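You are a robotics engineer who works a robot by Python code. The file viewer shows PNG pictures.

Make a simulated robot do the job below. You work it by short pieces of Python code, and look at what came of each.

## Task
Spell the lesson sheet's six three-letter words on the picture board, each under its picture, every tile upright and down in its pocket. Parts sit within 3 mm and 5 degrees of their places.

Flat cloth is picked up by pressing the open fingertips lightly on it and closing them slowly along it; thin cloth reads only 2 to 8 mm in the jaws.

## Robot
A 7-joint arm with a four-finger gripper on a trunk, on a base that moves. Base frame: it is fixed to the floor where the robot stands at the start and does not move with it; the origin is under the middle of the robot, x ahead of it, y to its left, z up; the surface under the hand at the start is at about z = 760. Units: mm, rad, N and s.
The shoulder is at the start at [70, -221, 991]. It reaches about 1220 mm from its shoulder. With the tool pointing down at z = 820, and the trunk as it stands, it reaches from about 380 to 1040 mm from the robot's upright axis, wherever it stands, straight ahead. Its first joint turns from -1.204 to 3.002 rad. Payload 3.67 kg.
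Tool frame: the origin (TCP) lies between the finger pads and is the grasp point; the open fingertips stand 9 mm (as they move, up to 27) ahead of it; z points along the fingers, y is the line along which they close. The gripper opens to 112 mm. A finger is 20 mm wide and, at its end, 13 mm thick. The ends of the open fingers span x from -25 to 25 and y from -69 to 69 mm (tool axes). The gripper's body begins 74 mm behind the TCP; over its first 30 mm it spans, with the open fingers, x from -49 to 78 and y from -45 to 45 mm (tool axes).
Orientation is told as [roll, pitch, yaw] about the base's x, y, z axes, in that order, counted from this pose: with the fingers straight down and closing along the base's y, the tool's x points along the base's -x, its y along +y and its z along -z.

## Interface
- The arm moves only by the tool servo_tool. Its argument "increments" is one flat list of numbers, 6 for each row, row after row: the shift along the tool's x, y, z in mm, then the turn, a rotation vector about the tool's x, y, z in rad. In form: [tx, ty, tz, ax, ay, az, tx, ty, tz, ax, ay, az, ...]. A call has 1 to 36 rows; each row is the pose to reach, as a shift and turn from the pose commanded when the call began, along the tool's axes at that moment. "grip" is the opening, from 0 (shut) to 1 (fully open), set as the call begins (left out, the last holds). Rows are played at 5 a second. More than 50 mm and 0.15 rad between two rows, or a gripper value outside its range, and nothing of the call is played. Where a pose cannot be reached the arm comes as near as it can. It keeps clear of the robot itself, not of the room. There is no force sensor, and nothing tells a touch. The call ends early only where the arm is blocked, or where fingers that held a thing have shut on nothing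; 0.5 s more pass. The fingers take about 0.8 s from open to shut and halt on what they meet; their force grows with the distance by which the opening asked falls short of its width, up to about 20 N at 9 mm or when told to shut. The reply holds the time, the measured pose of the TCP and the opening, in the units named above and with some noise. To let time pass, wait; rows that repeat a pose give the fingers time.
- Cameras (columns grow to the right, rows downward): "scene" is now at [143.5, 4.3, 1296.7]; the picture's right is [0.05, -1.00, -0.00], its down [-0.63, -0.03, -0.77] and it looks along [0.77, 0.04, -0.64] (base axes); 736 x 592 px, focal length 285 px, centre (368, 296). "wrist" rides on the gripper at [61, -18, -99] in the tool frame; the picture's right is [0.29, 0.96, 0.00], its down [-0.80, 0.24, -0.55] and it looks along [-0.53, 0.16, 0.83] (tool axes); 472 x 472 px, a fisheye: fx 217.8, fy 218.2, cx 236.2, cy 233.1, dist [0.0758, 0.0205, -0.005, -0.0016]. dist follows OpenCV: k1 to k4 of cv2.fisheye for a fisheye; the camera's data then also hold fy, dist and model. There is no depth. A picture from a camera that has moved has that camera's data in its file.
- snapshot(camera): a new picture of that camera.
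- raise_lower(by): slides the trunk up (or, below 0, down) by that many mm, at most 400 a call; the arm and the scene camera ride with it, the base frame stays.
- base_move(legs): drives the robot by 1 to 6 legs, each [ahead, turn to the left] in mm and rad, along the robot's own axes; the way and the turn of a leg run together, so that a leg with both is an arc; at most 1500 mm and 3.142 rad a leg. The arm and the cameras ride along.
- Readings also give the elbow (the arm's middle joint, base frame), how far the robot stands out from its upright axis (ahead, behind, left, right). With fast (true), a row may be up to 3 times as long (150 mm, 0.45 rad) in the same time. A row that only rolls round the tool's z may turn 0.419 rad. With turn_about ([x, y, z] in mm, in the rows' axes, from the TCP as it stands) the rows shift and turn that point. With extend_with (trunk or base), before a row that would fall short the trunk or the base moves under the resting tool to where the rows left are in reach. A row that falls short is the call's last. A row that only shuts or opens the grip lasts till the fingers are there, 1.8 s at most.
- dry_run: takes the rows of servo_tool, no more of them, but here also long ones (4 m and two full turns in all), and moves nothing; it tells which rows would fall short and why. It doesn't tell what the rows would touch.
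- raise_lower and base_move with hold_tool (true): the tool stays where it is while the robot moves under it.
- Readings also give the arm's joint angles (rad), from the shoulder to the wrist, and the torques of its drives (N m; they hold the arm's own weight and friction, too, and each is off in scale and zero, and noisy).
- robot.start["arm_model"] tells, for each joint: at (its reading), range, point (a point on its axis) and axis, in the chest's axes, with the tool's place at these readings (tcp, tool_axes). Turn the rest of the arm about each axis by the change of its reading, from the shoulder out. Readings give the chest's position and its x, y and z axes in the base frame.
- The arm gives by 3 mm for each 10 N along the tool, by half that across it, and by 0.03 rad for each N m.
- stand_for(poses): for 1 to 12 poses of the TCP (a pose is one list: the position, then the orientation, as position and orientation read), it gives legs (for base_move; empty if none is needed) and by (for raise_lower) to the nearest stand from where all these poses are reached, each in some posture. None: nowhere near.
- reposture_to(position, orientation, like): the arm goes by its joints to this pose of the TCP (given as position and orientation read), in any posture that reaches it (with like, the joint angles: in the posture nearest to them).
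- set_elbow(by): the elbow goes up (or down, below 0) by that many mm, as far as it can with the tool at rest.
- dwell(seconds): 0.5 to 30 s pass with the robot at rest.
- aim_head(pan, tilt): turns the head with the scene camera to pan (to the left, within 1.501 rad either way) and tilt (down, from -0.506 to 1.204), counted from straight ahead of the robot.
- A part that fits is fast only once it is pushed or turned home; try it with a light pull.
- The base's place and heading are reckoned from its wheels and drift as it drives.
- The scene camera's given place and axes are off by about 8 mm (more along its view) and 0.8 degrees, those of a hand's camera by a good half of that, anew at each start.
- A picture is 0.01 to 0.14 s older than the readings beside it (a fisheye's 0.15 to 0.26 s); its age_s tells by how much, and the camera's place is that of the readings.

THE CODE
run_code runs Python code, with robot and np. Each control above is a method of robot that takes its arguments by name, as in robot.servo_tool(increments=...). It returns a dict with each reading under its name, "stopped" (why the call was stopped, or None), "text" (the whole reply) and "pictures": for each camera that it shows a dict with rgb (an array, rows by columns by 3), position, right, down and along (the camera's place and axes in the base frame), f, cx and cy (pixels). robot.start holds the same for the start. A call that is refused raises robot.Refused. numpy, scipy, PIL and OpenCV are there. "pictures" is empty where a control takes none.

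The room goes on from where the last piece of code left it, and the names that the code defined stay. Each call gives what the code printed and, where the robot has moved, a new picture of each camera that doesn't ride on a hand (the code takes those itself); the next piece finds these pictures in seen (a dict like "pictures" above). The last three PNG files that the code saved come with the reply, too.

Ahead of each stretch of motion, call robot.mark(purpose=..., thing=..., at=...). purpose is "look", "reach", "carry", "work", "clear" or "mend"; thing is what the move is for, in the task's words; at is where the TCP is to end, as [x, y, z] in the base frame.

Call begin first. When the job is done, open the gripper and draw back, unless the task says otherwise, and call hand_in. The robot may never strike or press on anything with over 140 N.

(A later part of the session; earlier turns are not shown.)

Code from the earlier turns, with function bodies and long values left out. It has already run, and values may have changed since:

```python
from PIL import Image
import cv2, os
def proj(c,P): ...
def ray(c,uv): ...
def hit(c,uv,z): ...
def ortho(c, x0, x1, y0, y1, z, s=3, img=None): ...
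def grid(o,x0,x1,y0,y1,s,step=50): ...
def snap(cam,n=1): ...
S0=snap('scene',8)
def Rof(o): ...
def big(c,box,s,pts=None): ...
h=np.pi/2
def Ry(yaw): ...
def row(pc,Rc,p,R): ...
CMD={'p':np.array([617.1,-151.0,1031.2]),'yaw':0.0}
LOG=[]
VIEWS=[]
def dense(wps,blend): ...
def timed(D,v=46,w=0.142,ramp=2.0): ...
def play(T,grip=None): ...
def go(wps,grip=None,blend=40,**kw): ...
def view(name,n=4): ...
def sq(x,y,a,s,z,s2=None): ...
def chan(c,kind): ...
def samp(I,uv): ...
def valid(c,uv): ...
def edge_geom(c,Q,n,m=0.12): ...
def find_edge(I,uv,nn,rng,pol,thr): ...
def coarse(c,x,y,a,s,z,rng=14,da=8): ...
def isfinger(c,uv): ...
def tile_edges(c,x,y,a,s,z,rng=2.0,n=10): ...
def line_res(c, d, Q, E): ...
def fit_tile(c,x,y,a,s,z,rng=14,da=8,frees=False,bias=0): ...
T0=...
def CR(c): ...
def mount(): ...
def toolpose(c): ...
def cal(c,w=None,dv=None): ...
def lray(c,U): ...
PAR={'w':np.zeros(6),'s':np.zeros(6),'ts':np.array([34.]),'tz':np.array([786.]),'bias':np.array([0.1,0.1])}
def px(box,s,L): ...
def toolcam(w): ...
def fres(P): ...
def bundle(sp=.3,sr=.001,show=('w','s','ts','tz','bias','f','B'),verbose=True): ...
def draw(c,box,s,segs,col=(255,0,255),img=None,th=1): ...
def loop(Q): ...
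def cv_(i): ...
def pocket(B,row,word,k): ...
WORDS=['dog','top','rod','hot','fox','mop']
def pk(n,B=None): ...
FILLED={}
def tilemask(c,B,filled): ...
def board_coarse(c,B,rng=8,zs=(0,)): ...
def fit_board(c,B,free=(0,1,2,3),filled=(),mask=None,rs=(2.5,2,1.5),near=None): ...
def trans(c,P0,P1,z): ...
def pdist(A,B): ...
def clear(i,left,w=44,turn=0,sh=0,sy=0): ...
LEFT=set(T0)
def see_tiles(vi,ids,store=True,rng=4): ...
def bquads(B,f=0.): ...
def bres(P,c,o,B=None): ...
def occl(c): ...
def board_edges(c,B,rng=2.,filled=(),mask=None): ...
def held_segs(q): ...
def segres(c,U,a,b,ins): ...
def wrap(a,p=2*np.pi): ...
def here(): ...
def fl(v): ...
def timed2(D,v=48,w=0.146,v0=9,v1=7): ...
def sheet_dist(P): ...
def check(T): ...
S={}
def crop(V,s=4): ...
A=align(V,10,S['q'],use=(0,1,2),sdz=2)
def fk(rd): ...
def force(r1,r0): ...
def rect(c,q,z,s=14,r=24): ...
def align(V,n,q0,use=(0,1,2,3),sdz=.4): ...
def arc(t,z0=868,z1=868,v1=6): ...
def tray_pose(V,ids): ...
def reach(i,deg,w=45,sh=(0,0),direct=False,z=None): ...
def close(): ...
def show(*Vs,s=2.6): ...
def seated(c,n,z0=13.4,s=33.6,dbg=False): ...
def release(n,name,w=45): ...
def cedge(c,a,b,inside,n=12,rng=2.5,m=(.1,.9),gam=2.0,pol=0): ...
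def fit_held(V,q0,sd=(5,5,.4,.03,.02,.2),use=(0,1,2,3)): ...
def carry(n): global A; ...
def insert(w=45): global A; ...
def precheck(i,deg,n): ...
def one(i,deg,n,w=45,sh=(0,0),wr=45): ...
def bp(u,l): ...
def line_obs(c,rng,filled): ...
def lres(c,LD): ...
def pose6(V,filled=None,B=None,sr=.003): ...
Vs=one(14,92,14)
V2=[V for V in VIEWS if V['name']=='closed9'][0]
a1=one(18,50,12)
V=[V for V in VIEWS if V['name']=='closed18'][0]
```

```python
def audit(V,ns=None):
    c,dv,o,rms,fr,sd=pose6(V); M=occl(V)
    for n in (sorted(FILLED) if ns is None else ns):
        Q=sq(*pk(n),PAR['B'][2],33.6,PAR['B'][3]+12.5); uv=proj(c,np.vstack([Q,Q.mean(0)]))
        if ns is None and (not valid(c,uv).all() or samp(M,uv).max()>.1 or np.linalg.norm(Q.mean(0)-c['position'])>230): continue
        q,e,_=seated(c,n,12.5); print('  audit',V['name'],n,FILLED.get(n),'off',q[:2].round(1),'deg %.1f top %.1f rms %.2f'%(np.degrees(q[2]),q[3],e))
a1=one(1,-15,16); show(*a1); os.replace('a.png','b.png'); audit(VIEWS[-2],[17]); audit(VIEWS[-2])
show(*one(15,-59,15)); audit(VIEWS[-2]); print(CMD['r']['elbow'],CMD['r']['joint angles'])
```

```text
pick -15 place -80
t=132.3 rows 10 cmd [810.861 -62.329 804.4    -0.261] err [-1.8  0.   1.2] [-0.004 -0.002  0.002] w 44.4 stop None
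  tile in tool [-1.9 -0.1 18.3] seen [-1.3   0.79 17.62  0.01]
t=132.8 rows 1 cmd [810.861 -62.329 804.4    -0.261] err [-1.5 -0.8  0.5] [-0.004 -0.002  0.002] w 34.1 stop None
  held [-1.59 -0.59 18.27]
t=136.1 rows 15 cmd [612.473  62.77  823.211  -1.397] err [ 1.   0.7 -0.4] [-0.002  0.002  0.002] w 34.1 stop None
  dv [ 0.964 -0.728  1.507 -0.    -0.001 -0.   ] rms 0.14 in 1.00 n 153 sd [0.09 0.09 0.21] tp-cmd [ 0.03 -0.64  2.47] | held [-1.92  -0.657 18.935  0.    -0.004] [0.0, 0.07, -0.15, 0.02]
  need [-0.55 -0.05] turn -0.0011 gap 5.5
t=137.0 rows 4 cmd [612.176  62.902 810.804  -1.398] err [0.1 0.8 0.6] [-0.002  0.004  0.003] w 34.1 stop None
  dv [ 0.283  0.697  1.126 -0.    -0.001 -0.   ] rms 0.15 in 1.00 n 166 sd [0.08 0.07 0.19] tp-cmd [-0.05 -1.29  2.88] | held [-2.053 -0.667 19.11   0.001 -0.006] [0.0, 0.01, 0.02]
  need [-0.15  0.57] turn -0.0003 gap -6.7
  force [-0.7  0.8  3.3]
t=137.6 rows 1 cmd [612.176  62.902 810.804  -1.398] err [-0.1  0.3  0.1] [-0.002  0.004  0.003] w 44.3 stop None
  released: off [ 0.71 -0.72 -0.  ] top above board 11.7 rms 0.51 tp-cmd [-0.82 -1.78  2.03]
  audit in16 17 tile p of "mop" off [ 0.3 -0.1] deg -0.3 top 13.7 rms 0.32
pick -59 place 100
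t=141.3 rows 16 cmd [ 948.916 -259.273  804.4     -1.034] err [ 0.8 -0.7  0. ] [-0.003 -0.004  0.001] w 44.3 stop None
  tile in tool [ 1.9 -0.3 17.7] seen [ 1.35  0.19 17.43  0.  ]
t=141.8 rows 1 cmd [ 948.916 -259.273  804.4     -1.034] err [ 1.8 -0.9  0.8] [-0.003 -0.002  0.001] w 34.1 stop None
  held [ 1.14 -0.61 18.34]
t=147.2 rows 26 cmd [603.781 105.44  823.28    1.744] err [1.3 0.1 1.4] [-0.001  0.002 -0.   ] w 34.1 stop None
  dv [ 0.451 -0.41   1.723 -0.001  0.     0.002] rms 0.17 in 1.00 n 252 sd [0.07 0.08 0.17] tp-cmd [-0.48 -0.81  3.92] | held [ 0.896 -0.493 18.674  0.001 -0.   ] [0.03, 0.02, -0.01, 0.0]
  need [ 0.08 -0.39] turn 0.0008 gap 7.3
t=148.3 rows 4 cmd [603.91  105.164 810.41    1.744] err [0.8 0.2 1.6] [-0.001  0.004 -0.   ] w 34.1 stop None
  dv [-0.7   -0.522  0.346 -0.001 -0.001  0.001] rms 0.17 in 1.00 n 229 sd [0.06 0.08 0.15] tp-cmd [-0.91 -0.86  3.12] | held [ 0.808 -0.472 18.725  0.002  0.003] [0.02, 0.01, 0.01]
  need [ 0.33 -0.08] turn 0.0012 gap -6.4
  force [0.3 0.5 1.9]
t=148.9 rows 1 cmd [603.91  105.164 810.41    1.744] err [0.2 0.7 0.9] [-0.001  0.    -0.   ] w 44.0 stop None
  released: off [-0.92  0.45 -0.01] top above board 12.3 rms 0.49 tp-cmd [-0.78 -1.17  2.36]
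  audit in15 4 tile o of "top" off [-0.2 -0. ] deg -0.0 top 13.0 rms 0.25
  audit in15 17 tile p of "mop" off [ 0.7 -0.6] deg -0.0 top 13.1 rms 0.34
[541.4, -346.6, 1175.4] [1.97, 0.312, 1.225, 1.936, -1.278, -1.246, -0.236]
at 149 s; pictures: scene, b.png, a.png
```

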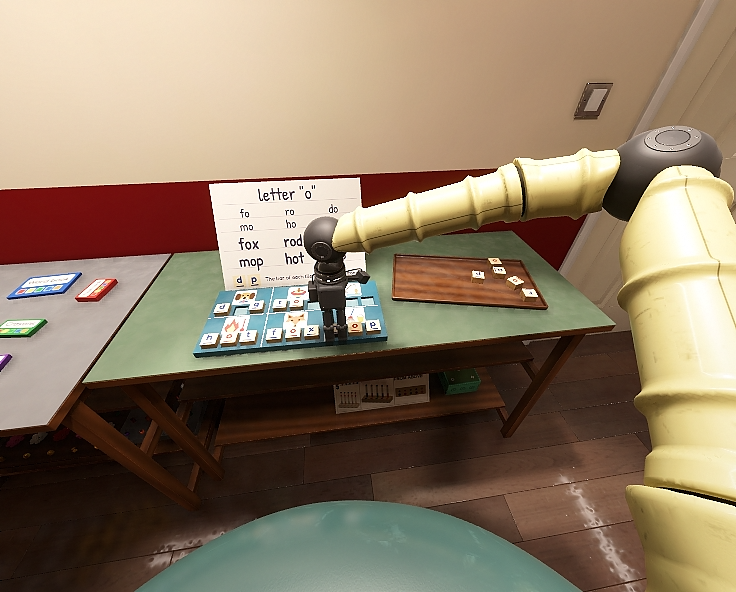

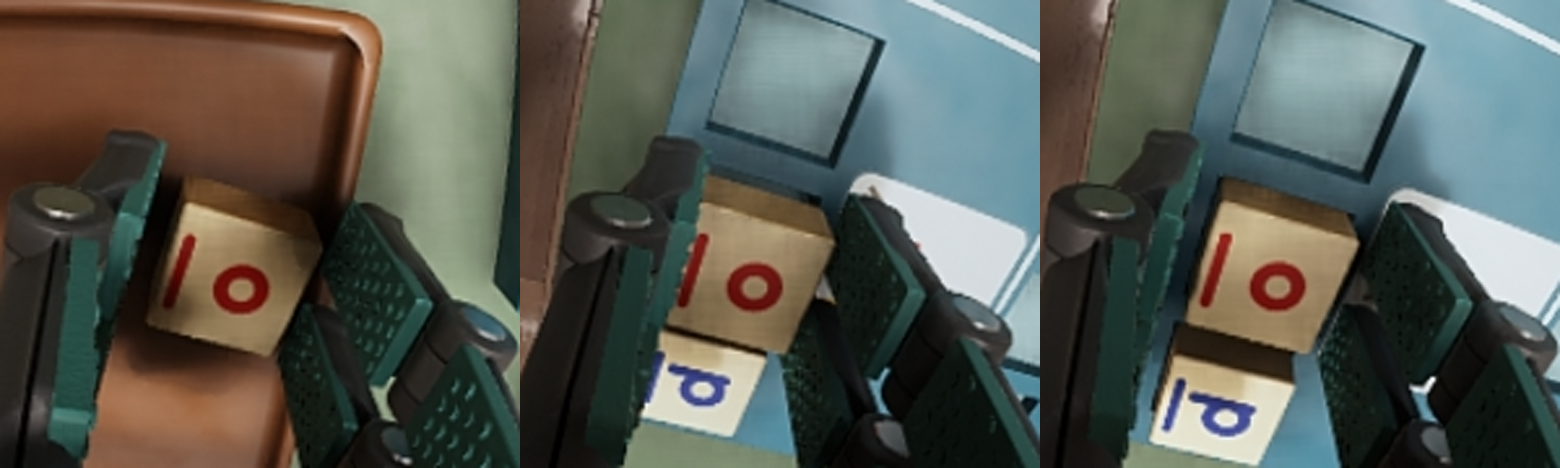

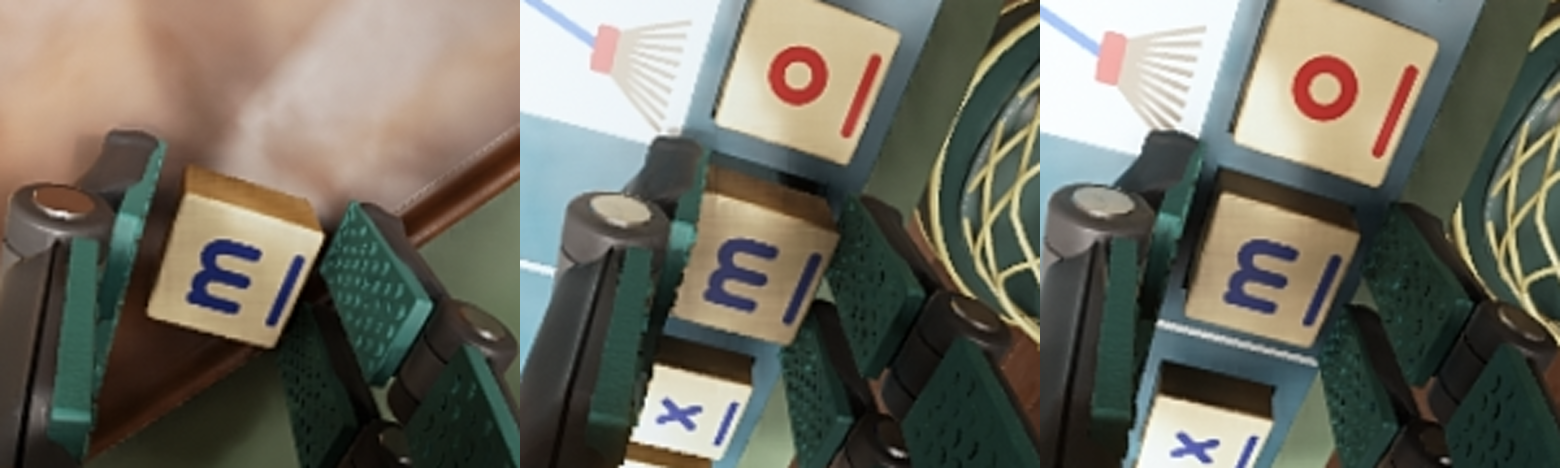

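```python
PAR['t11'][:2]+=[.3,-.7]; PAR['t7'][:2]+=[.5,-.6]
print(clear(11,LEFT),clear(10,LEFT))
show(*one(11,30,7)); os.replace('a.png','b.png'); audit(VIEWS[-2])
show(*one(10,-100,8)); audit(VIEWS[-2]); print(CMD['r']['elbow'],CMD['r']['joint angles'])
Image.fromarray(np.hstack([grid(ortho(cal(v),740,980,-480,-280,787.4,3),740,980,-480,-280,3) for v in VIEWS if v['name'] in('closed11','closed10')])).save('c.png')
```

```text
{} {}
pick 30 place -80
t=152.7 rows 17 cmd [ 835.339 -398.963  804.4      0.53 ] err [ 0.7 -0.2  0.1] [0.004 0.005 0.003] w 44.0 stop None
  tile in tool [ 0.3  0.5 17. ] seen [-0.43  2.64 17.82  0.  ]
t=153.3 rows 1 cmd [ 835.339 -398.963  804.4      0.53 ] err [-0.8  0.8 -0.9] [ 0.    -0.004  0.003] w 34.0 stop None
  held [-1.29 -0.59 17.21]
t=158.1 rows 21 cmd [718.995  81.11  822.144  -1.397] err [ 0.8 -0.6  0.5] [ 0.     0.003 -0.005] w 34.0 stop None
  dv [ 0.73  -0.65   0.361 -0.003 -0.002 -0.002] rms 0.15 in 1.00 n 111 sd [0.1  0.07 0.1 ] tp-cmd [-1.21 -0.55  1.74] | held [-1.37  -0.536 17.173 -0.    -0.003] [0.03, 0.14, -0.1, 0.09]
  need [ 0.49 -0.38] turn 0.0022 gap 5.5
t=159.0 rows 4 cmd [719.245  80.946 809.771  -1.396] err [-1.3  0.6  0.9] [ 0.     0.003 -0.006] w 34.0 stop None
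  dv [ 1.444  0.261  1.57  -0.001  0.001 -0.001] rms 0.14 in 1.00 n 117 sd [0.08 0.06 0.08] tp-cmd [-0.81 -1.29  3.45] | held [-1.506 -0.57  17.261 -0.001 -0.007] [0.01, 0.04, -0.07]
  need [-0.07  0.74] turn 0.0019 gap -5.3
  force [0.1 0.7 0.7]
t=159.6 rows 1 cmd [719.245  80.946 809.771  -1.396] err [-1.1  0.3  0.5] [-0.001  0.003 -0.006] w 44.4 stop None
  released: off [ 0.02 -0.81  0.  ] top above board 12.0 rms 0.54 tp-cmd [-1.4  -1.8   1.71]
  audit in7 15 tile m of "mop" off [-0.2  0.5] deg -0.0 top 13.3 rms 0.21
  audit in7 16 tile o of "mop" off [ 0.3 -0.4] deg -0.0 top 13.0 rms 0.37
  audit in7 17 tile p of "mop" off [ 0.5 -0.2] deg -0.1 top 13.3 rms 0.23
pick -101 place -80
t=162.8 rows 14 cmd [ 858.604 -294.401  804.4     -1.756] err [0.7 0.1 0.3] [ 0.    -0.001  0.   ] w 44.4 stop None
  tile in tool [-0.2 -0.6 15.9] seen [-0.24 -0.85 15.89  0.  ]
t=163.4 rows 1 cmd [ 858.604 -294.401  804.4     -1.756] err [-0.  -0.5  1.1] [0. 0. 0.] w 34.1 stop None
  held [ 0.77 -0.71 17.45]
t=166.6 rows 15 cmd [727.054  35.777 822.385  -1.397] err [-0.1  0.5  1.3] [ 0.004  0.001 -0.001] w 34.1 stop None
  dv [ 0.833 -0.626  0.053 -0.001  0.002 -0.001] rms 0.10 in 1.00 n 86 sd [0.1  0.13 0.16] tp-cmd [-1.19  0.08  2.93] | held [ 0.447 -0.578 17.83  -0.001 -0.005] [0.02, 0.13, -0.17, -0.02]
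  need [ 0.33 -0.76] turn -0.0012 gap 6.2
t=167.5 rows 4 cmd [727.141  35.488 809.566  -1.398] err [-0.5  0.8  2.5] [0.002 0.001 0.   ] w 34.1 stop None
  dv [-0.167  0.708  0.745 -0.001  0.001 -0.001] rms 0.09 in 1.00 n 82 sd [0.08 0.1  0.14] tp-cmd [-1.23 -0.8   3.66] | held [ 0.283 -0.537 18.164 -0.001  0.001] [-0.07, -0.07, -0.01]
  need [0.24 0.47] turn -0.0012 gap -6.2
  force [0.3 0.6 2.5]
t=168.2 rows 1 cmd [727.141  35.488 809.566  -1.398] err [-0.1 -0.4 -0.2] [0.002 0.001 0.   ] w 44.5 stop None
  released: off [ 0.78 -0.79  0.  ] top above board 11.9 rms 0.51 tp-cmd [-0.65 -1.14  1.1 ]
  audit in8 16 tile o of "mop" off [ 0.7 -0.4] deg 0.0 top 13.3 rms 0.30
  audit in8 17 tile p of "mop" off [ 0.8 -0.4] deg -0.0 top 13.0 rms 0.51
[503.1, -326.3, 1256.8] [2.166, 0.258, 0.866, 1.728, -0.997, -1.038, 2.496]
at 168 s; pictures: scene, b.png, a.png, c.png
```

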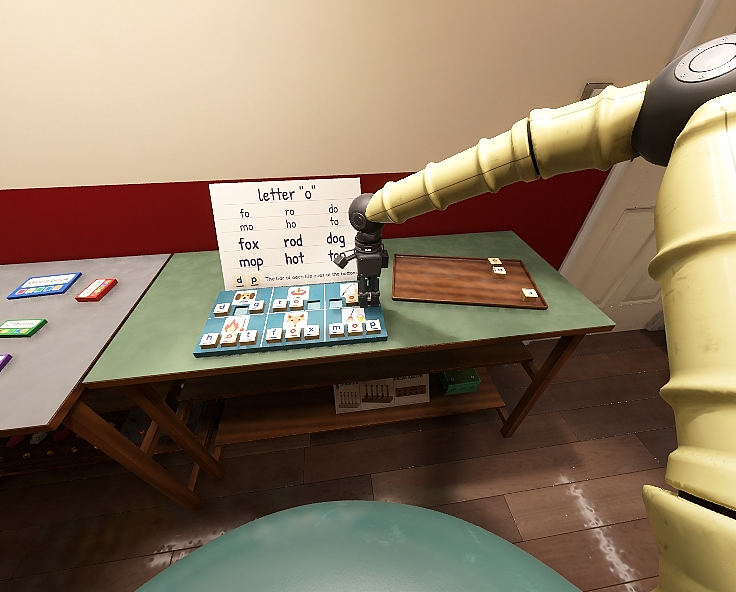

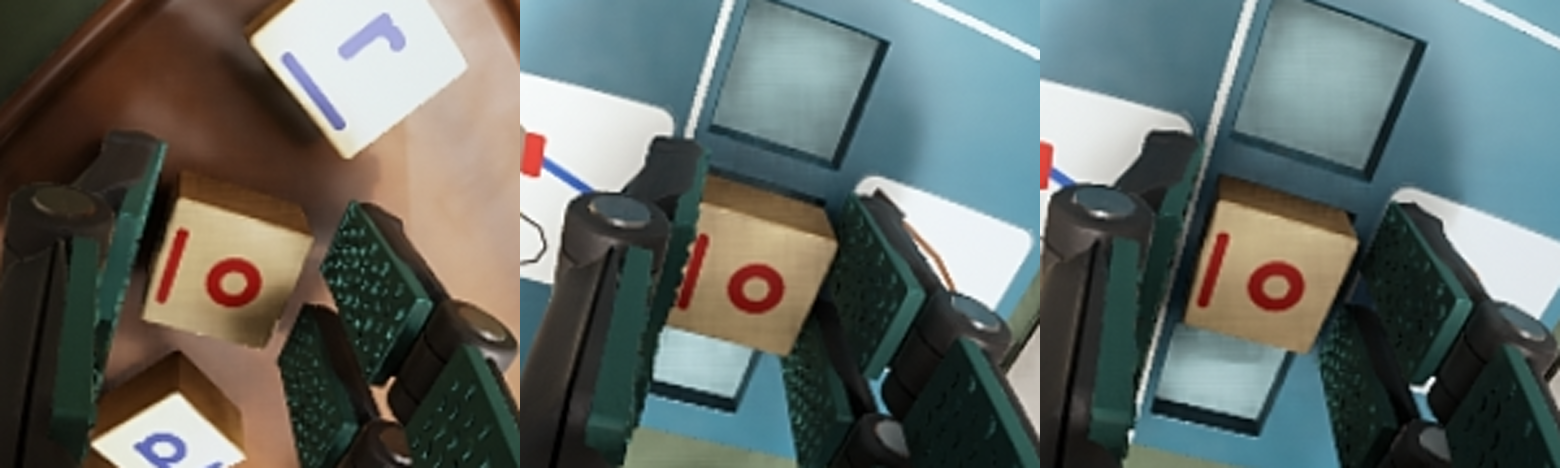

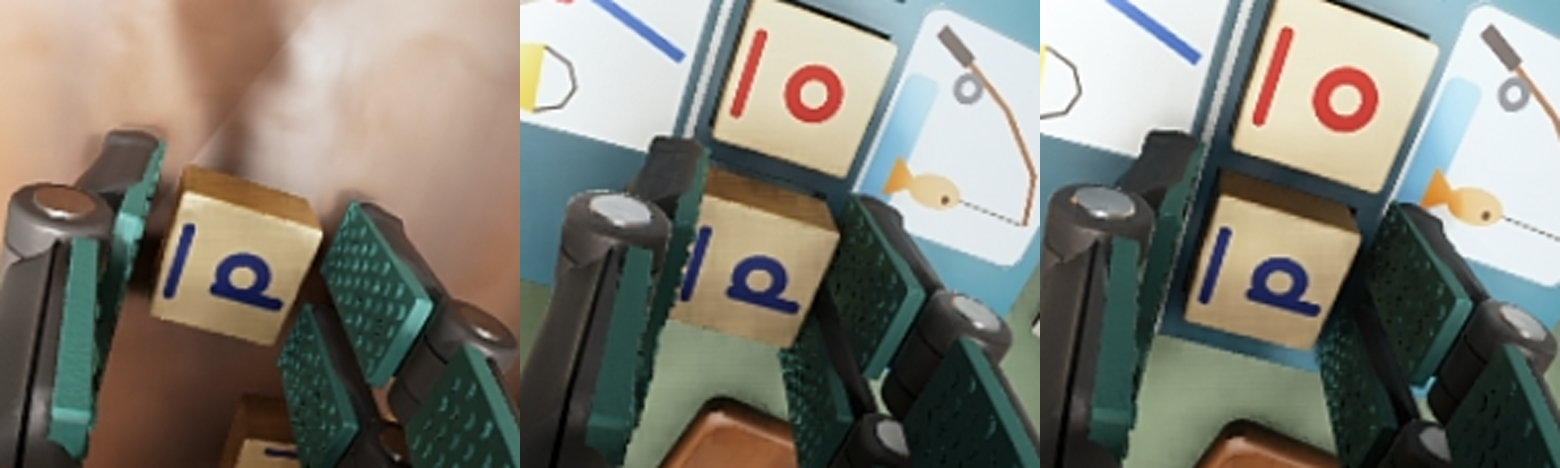

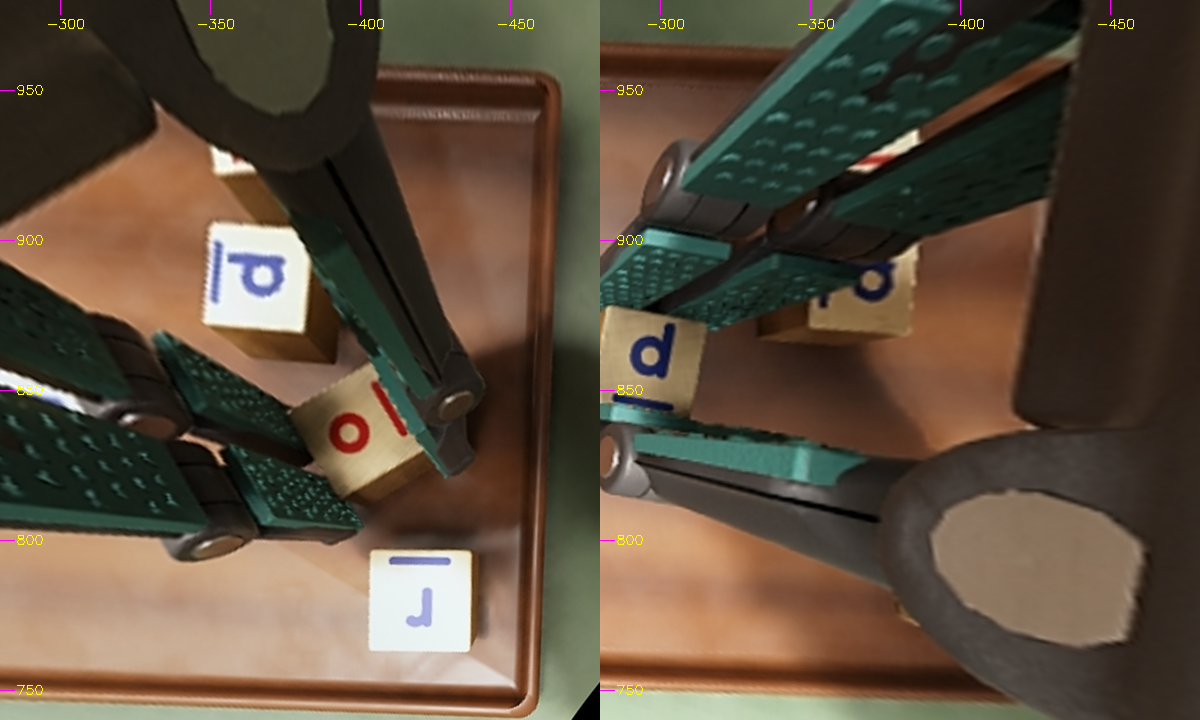

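```python
print(clear(7,LEFT),clear(12,LEFT))
show(*one(7,-91,6)); os.replace('a.png','b.png'); audit(VIEWS[-2])
show(*one(12,-4,5)); audit(VIEWS[-2]); print(CMD['r']['elbow'],CMD['r']['joint angles'])
```

```text
{} {}
pick -91 place 100
t=171.7 rows 16 cmd [ 778.54  -420.082  804.4     -1.591] err [-0.   0.2  0.4] [-0.001  0.002 -0.001] w 44.5 stop None
  tile in tool [ 0.1  1.  18.6] seen [ 0.85 -0.12 19.11 -0.  ]
t=172.3 rows 1 cmd [ 778.54  -420.082  804.4     -1.591] err [0.5 0.6 1. ] [-0.001  0.002 -0.001] w 34.3 stop None
  held [ 0.37 -0.53 19.14]
t=178.5 rows 30 cmd [710.463 123.33  824.075   1.744] err [0.9 0.8 1.2] [0.002 0.001 0.003] w 34.3 stop None
  dv [-0.306 -1.484  1.755 -0.001  0.     0.002] rms 0.15 in 1.00 n 112 sd [0.1  0.08 0.08] tp-cmd [-0.53 -1.46  2.44] | held [-0.029 -0.509 19.423  0.     0.003] [-0.01, -0.09, 0.03, 0.03]
  need [0.09 0.07] turn -0.0044 gap 5.9
t=179.7 rows 4 cmd [710.586 123.259 811.318   1.742] err [-0.2  0.3  1.1] [0.001 0.001 0.003] w 34.3 stop None
  dv [-0.218 -0.563  0.834 -0.001  0.002 -0.   ] rms 0.16 in 0.99 n 107 sd [0.09 0.07 0.07] tp-cmd [-0.33 -0.92  3.34] | held [-0.373 -0.809 17.996  0.001 -0.038] [0.53, 0.55, -0.55]
  need [-0.33 -1.62] turn -0.0011 gap -4.6
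  force [0.5 0.1 0.2]
t=180.2 rows 1 cmd [710.586 123.259 811.318   1.742] err [0.  0.2 0.9] [0.002 0.001 0.005] w 44.6 stop None
  released: off [-0.86  0.74  0.  ] top above board 11.9 rms 0.52 tp-cmd [-0.81 -1.16  2.18]
  audit in6 8 tile d of "rod" off [ 0.4 -0.7] deg -0.2 top 12.3 rms 0.42
  audit in6 16 tile o of "mop" off [ 0.1 -0.7] deg 0.1 top 12.9 rms 0.36
  audit in6 17 tile p of "mop" off [ 0.2 -0.9] deg 0.2 top 12.5 rms 0.38
pick -4 place 100
t=184.3 rows 18 cmd [ 885.824 -365.22   804.4     -0.075] err [0.5 0.3 0.7] [ 0.    -0.002 -0.002] w 44.6 stop None
  tile in tool [ 0.2 -0.7 17.6] seen [ 1.08 -0.65 18.06  0.  ]
t=184.8 rows 1 cmd [ 885.824 -365.22   804.4     -0.075] err [ 0.8 -0.2  1. ] [ 0.    -0.002 -0.002] w 33.9 stop None
  held [-0.05 -0.54 18.48]
t=189.3 rows 20 cmd [700.173 182.061 823.417   1.744] err [-0.9  0.4  1.1] [-0.001 -0.005 -0.002] w 33.9 stop None
  dv [-1.25   0.296  0.629 -0.001  0.001 -0.   ] rms 0.14 in 1.00 n 77 sd [0.12 0.09 0.13] tp-cmd [-1.05 -0.02  2.2 ] | held [-0.603 -0.756 18.375  0.001  0.003] [0.19, 0.77, -0.29, 0.41]
  need [ 0.38 -1.7 ] turn 0.0022 gap 6.0
t=190.3 rows 4 cmd [700.372 180.797 810.508   1.745] err [ 0.4 -0.7  2.7] [-0.002 -0.005 -0.003] w 33.9 stop None
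  dv [ 1.243  0.175 -0.635 -0.003  0.001 -0.   ] rms 0.16 in 1.00 n 76 sd [0.09 0.07 0.11] tp-cmd [-0.33 -0.77  2.56] | held [-0.757 -0.656 19.432  0.001  0.018] [-0.07, -0.21, 0.18]
  need [-0.44  0.51] turn 0.0029 gap -7.6
  force [2.  0.9 3.6]
t=190.9 rows 1 cmd [700.372 180.797 810.508   1.745] err [-1.5 -1.1  0.5] [-0.002 -0.005 -0.003] w 44.1 stop None
  released: off [-0.66 -0.12 -0.02] top above board 11.6 rms 0.49 tp-cmd [-1.37 -1.07  0.7 ]
  audit in5 6 tile r of "rod" off [-0.7  0.4] deg 0.3 top 11.5 rms 0.43
  audit in5 15 tile m of "mop" off [-0.1  0.4] deg -0.2 top 13.5 rms 0.24
[565.4, -270.2, 1152.2] [1.909, 0.154, 1.239, 1.607, -1.234, -1.292, -0.391]
at 191 s; pictures: scene, b.png, a.png
```

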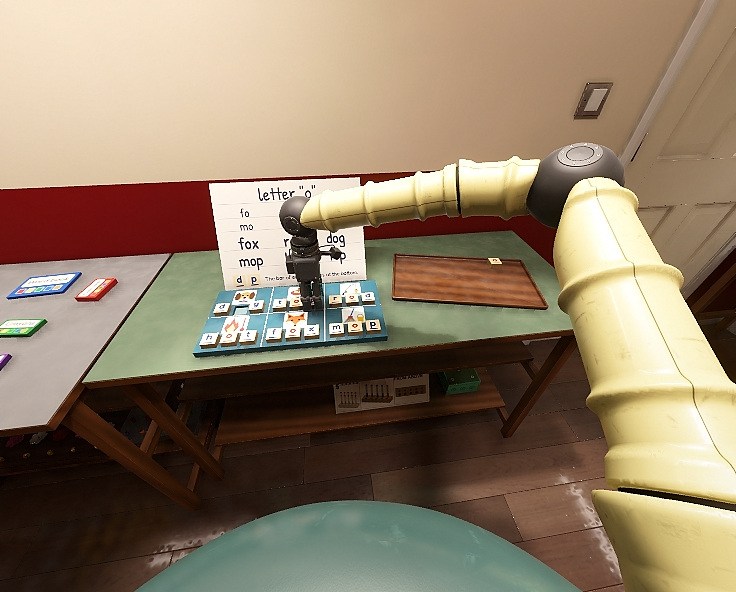

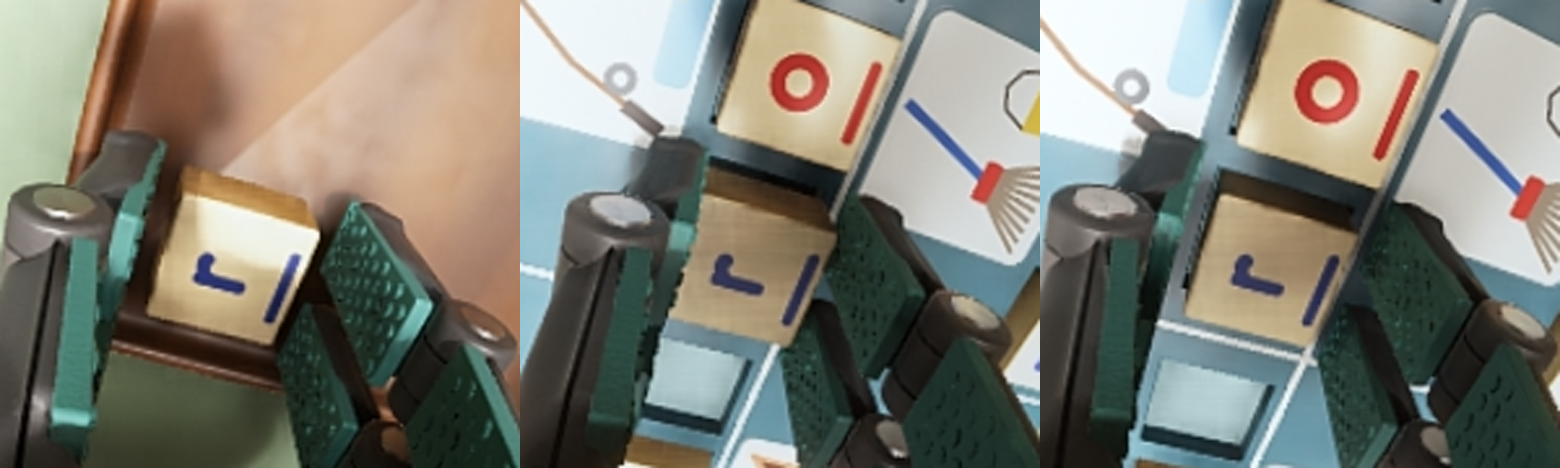

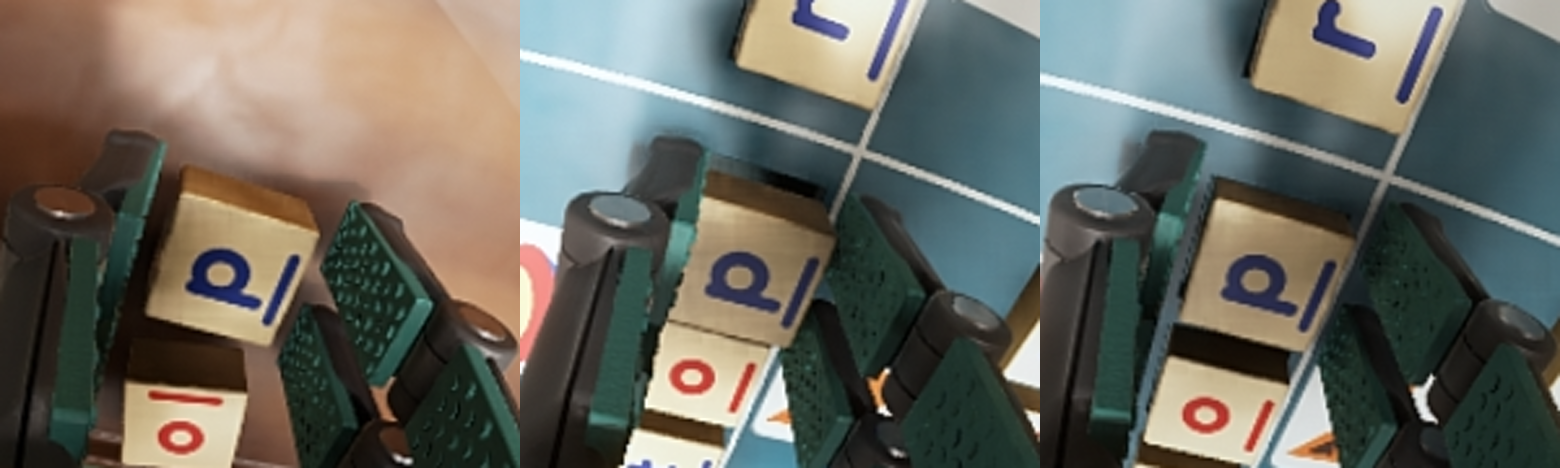

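```python
precheck(17,96,1); V1=reach(17,96); close(); V3=carry(1)
if abs(A['info'][1][1])>.4: A=align(V3,1,np.r_[S['q'][0],-.45,S['q'][2],0,0,33.6],use=(0,2,3))
V0=insert(); show(V1,V3,V0); audit(VIEWS[-2])
p=here(); t=[570,330,985,p[3]]
robot.mark(purpose='clear',thing='picture board',at=t[:3])
play(check(timed2(dense([p,np.r_[p[:2],880,p[3]],t],35))),grip=45)
V=view('final',6)
Image.fromarray(big(V,(0,0,472,400),3)).save('b.png')
```

```text
pick 96 place 100
t=195.2 rows 19 cmd [ 938.204 -366.207  804.4      1.669] err [-0.9 -1.  -0.1] [0.    0.    0.002] w 44.1 stop None
  tile in tool [-0.  -0.7 17.6] seen [ 0.54 -1.54 17.72  0.  ]
t=195.7 rows 1 cmd [ 938.204 -366.207  804.4      1.669] err [-0.5 -0.6 -0.6] [0.    0.    0.002] w 34.0 stop None
  held [ 1.19 -0.3  17.07]
t=200.9 rows 24 cmd [667.097 372.425 822.006   1.744] err [ 0.6 -0.3 -0.1] [ 0.001 -0.002 -0.001] w 34.0 stop None
  dv [-0.602  0.112  0.726  0.002 -0.001  0.001] rms 0.11 in 1.00 n 52 sd [0.16 0.11 0.13] tp-cmd [-1.1  -0.64  2.25] | held [ 1.249 -0.695 16.713 -0.001 -0.004] [0.13, 1.45, -0.34, 0.37]
  need [ 0.15 -0.76] turn -0.0004 gap 6.3
  dv [-0.602  0.112  0.726  0.002 -0.001  0.001] rms 0.11 in 1.00 n 52 sd [0.16 0.11 0.13] tp-cmd [-1.1  -0.64  2.25] | held [ 1.381 -0.503 17.252 -0.001  0.005] [-0.07, -0.05, 0.06]
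  need [ 0.29 -0.43] turn 0.0000 gap 5.8
t=202.3 rows 4 cmd [667.184 372.183 809.339   1.744] err [ 0.  -0.1  0.7] [ 0.001 -0.002 -0.001] w 34.0 stop None
  dv [ 0.451 -1.005 -0.541  0.001  0.001 -0.001] rms 0.10 in 1.00 n 47 sd [0.13 0.08 0.12] tp-cmd [-1.1  -1.08  1.76] | held [ 1.237 -0.491 17.318 -0.001  0.004] [0.01, -0.02, 0.02]
  need [0.25 0.11] turn 0.0003 gap -7.5
  force [-0.1  0.3 -0. ]
t=202.9 rows 1 cmd [667.184 372.183 809.339   1.744] err [ 0.2 -0.2  0.5] [ 0.001 -0.002 -0.001] w 44.5 stop None
  released: off [-0.69  0.2   0.01] top above board 11.7 rms 0.41 tp-cmd [-0.82 -1.16  1.55]
  audit in1 11 tile t of "hot" off [-0.  -0.2] deg -0.2 top 13.2 rms 0.16
t=205.0 rows 8 cmd [570.    330.    985.      1.744] err [ 0.3 -0.1  0.9] [ 0.001 -0.002 -0.001] w 44.5 stop None
at 205 s; pictures: scene, a.png, b.png
```

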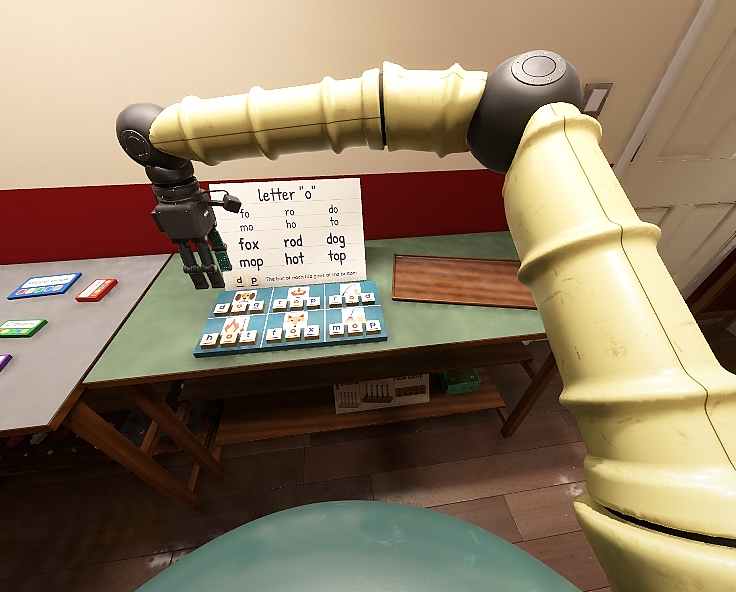

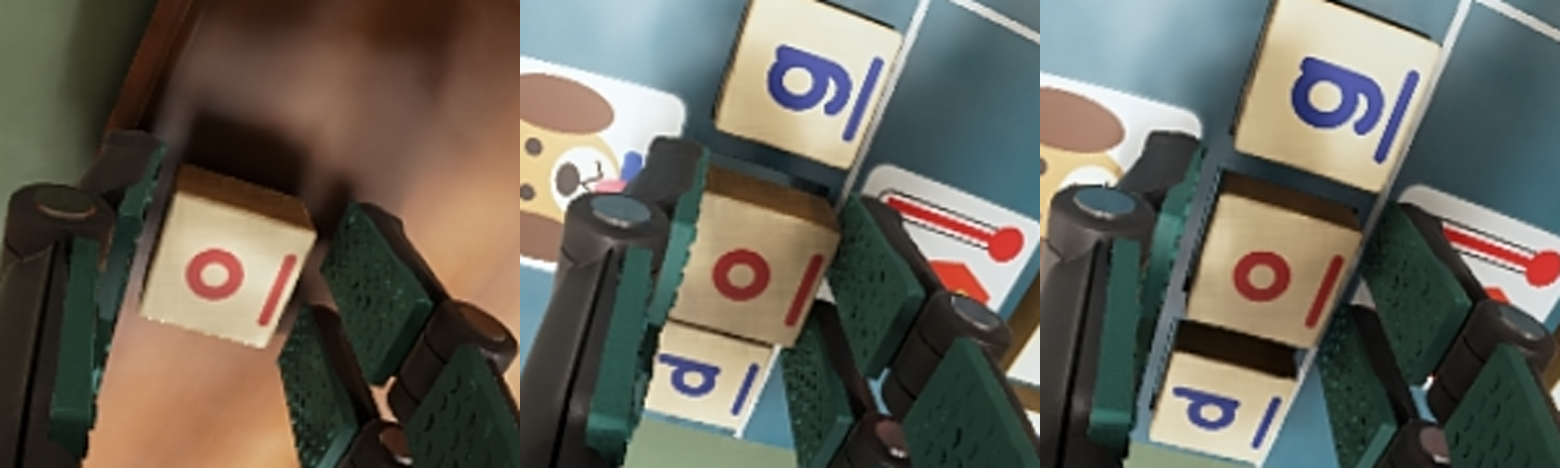

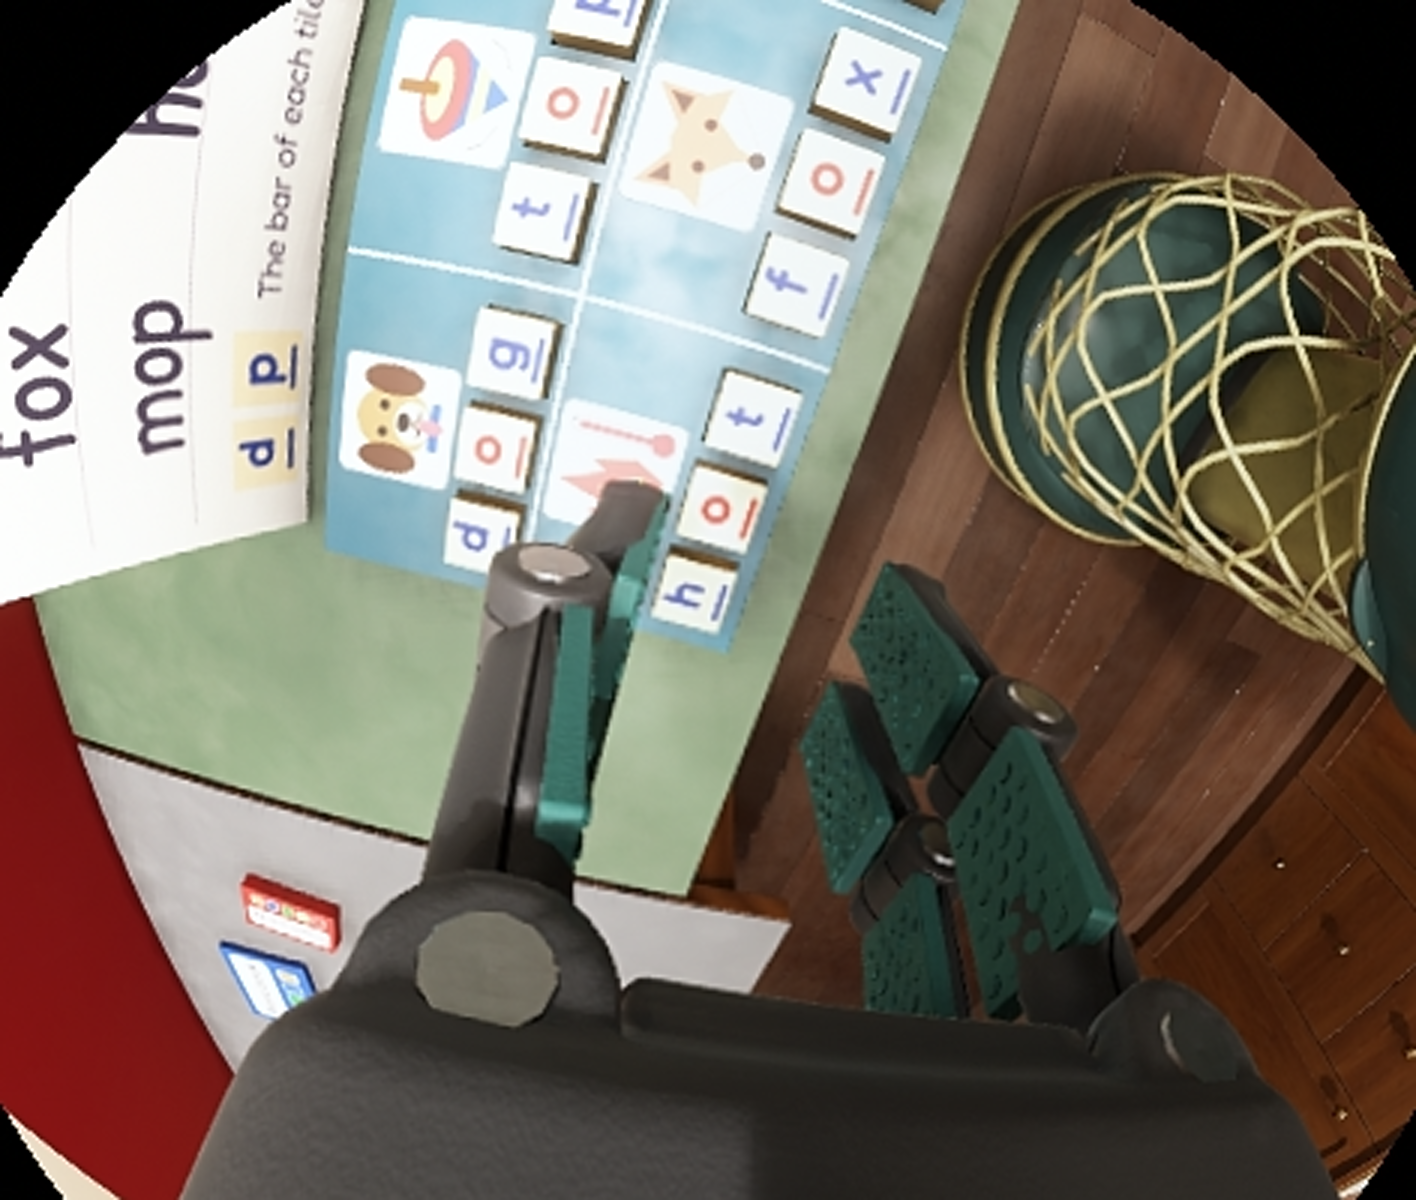

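```python
S1=snap('scene',6); S1.pop('L'); cs=cal({**S0,'rgb':S1['rgb']}); cw=cal(V)
for n in range(18):
    f=fit_tile(cs,*pk(n),PAR['B'][2],33.1,PAR['B'][3]+12.5,0,bias=.26); q=f['q']; s='%2d %s scene off %s deg %.1f'%(n,WORDS[n//3][n%3],(q[:2]-pk(n)).round(1),np.degrees(q[2]-PAR['B'][2]))
    if n in(1,2,3,4,9,10,11,12,13,14):
        q,e,_=seated(cw,n,12.5); s+=' | wrist off %s deg %.1f top %.1f'%(q[:2].round(1),np.degrees(q[2]),q[3])
    print(s)
Image.fromarray(np.vstack([big(S0,(180,250,560,365),3.8),big(S1,(180,250,560,365),3.8)])).save('a.png')
Image.fromarray(ortho(cs,510,840,-30,470,793.7,2.8)).save('b.png')
p=here(); t=[520,290,1010,p[3]]
robot.mark(purpose='clear',thing='picture board',at=t[:3])
r=play(check(timed2(dense([p,t],0),v0=14,v1=12)),grip=112)
```

```text
0 d scene off [-1.  -0.5] deg 0.3
 1 o scene off [-0.7 -0.5] deg 0.9 | wrist off [-0.2  0. ] deg -0.3 top 14.8
 2 g scene off [-0.1  0.1] deg -2.0 | wrist off [-0.2  0.6] deg 0.4 top 15.6
 3 t scene off [ 0.5 -0.6] deg -1.8 | wrist off [0.  0.5] deg -0.1 top 14.4
 4 o scene off [-0.5 -0.2] deg -0.7 | wrist off [0.1 0.6] deg -0.2 top 11.5
 5 p scene off [-0.6 -1.3] deg -1.2
 6 r scene off [-0.5 -0.2] deg -0.9
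 7 o scene off [-1.  -0.4] deg 2.1
 8 d scene off [ 0.2 -0.6] deg 0.2
 9 h scene off [ 0.1 -0.4] deg 0.5 | wrist off [0.8 0.2] deg 0.4 top 14.0
10 o scene off [ 0.2 -0.7] deg -0.2 | wrist off [0.7 0.2] deg 0.1 top 12.7
11 t scene off [-0.6 -0.6] deg 0.4 | wrist off [0.1 0.7] deg -0.5 top 12.1
12 f scene off [-0.7  0.1] deg 1.4 | wrist off [-0.1  0.9] deg 0.0 top 4.4
13 o scene off [-0.3 -0. ] deg -0.1 | wrist off [0.2 0.2] deg 0.3 top 9.1
14 x scene off [-0.2  0.1] deg -0.5 | wrist off [0.  0.1] deg -0.2 top 8.8
15 m scene off [-0.9  0.1] deg 0.6
16 o scene off [ 0.1 -0.9] deg -1.1
17 p scene off [ 0.5 -0.8] deg -0.4
t=206.2 rows 4 cmd [ 520.     290.    1010.       1.744] err [ 0.1 -1.   0.7] [-0.004 -0.003 -0.002] w 111.5 stop None
at 206 s; pictures: scene, a.png, b.png
```

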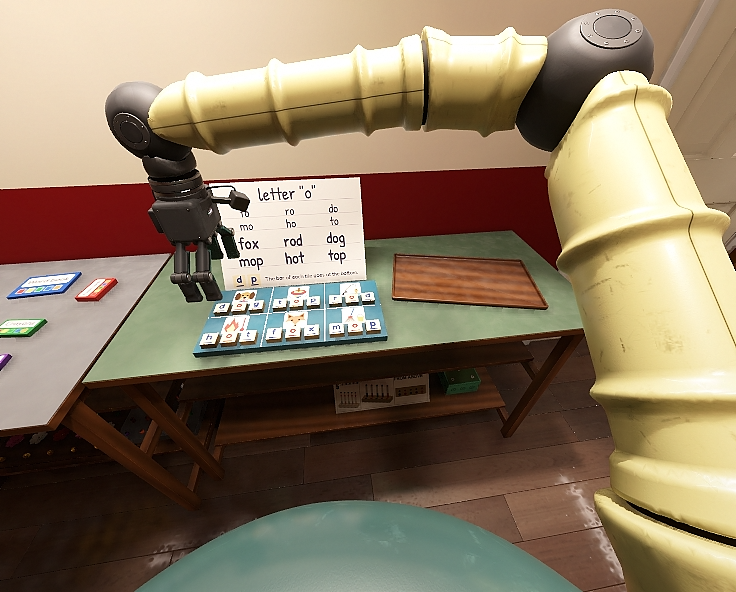

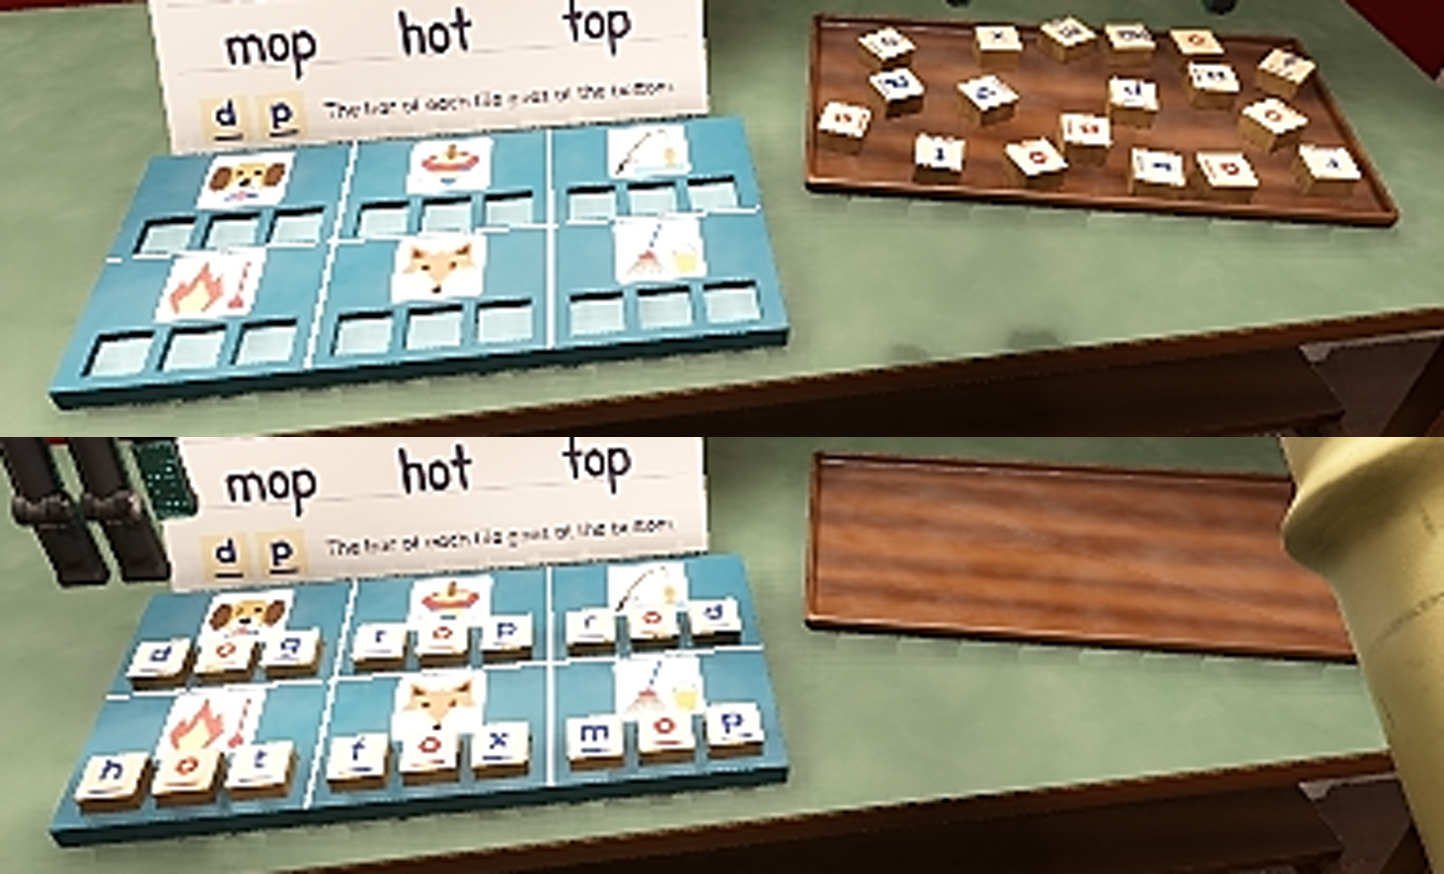

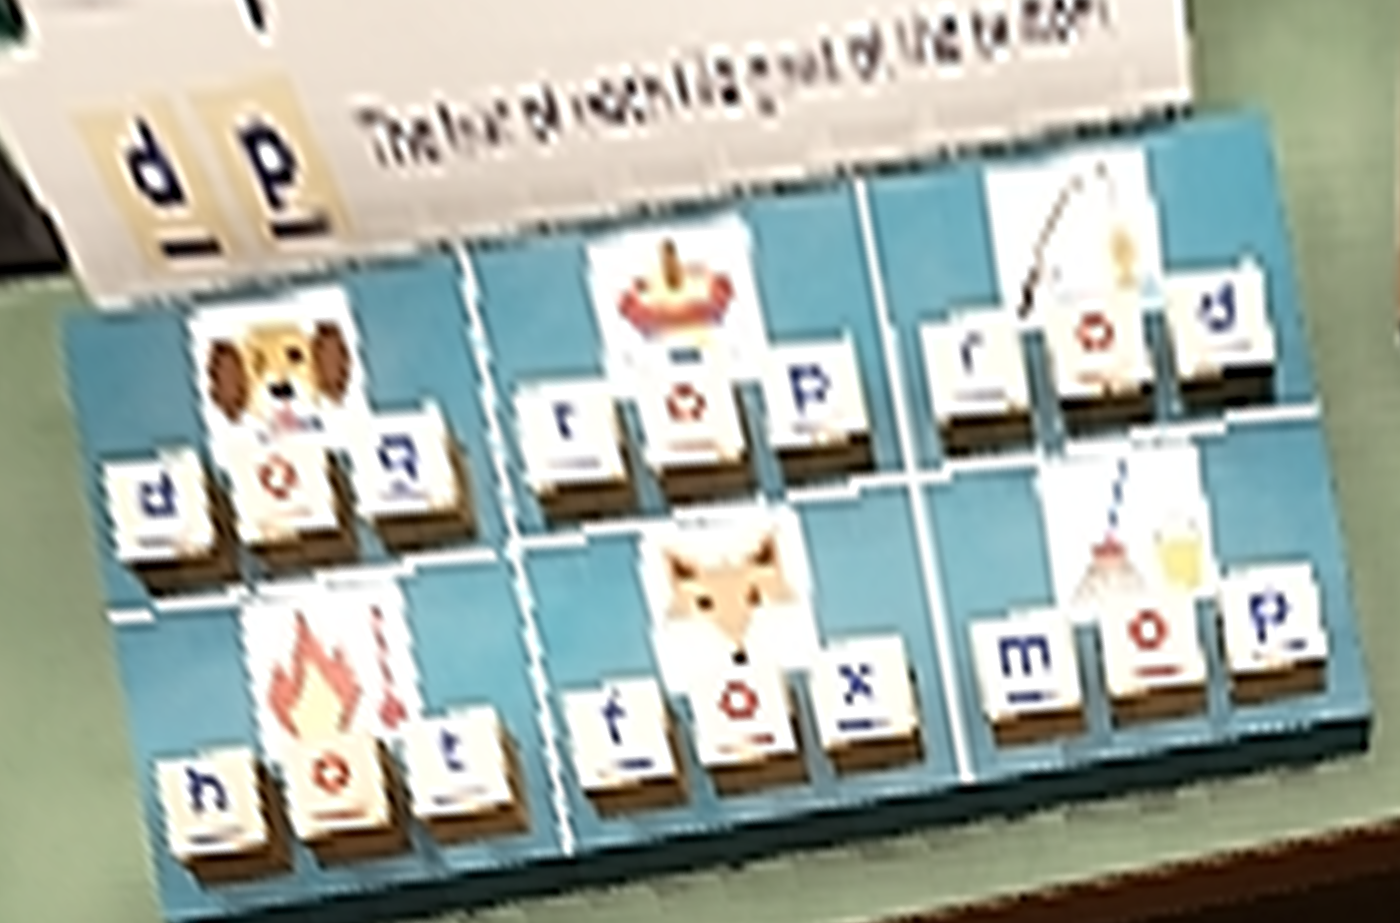

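Request:
hand_in()

```text
Handed in.
```

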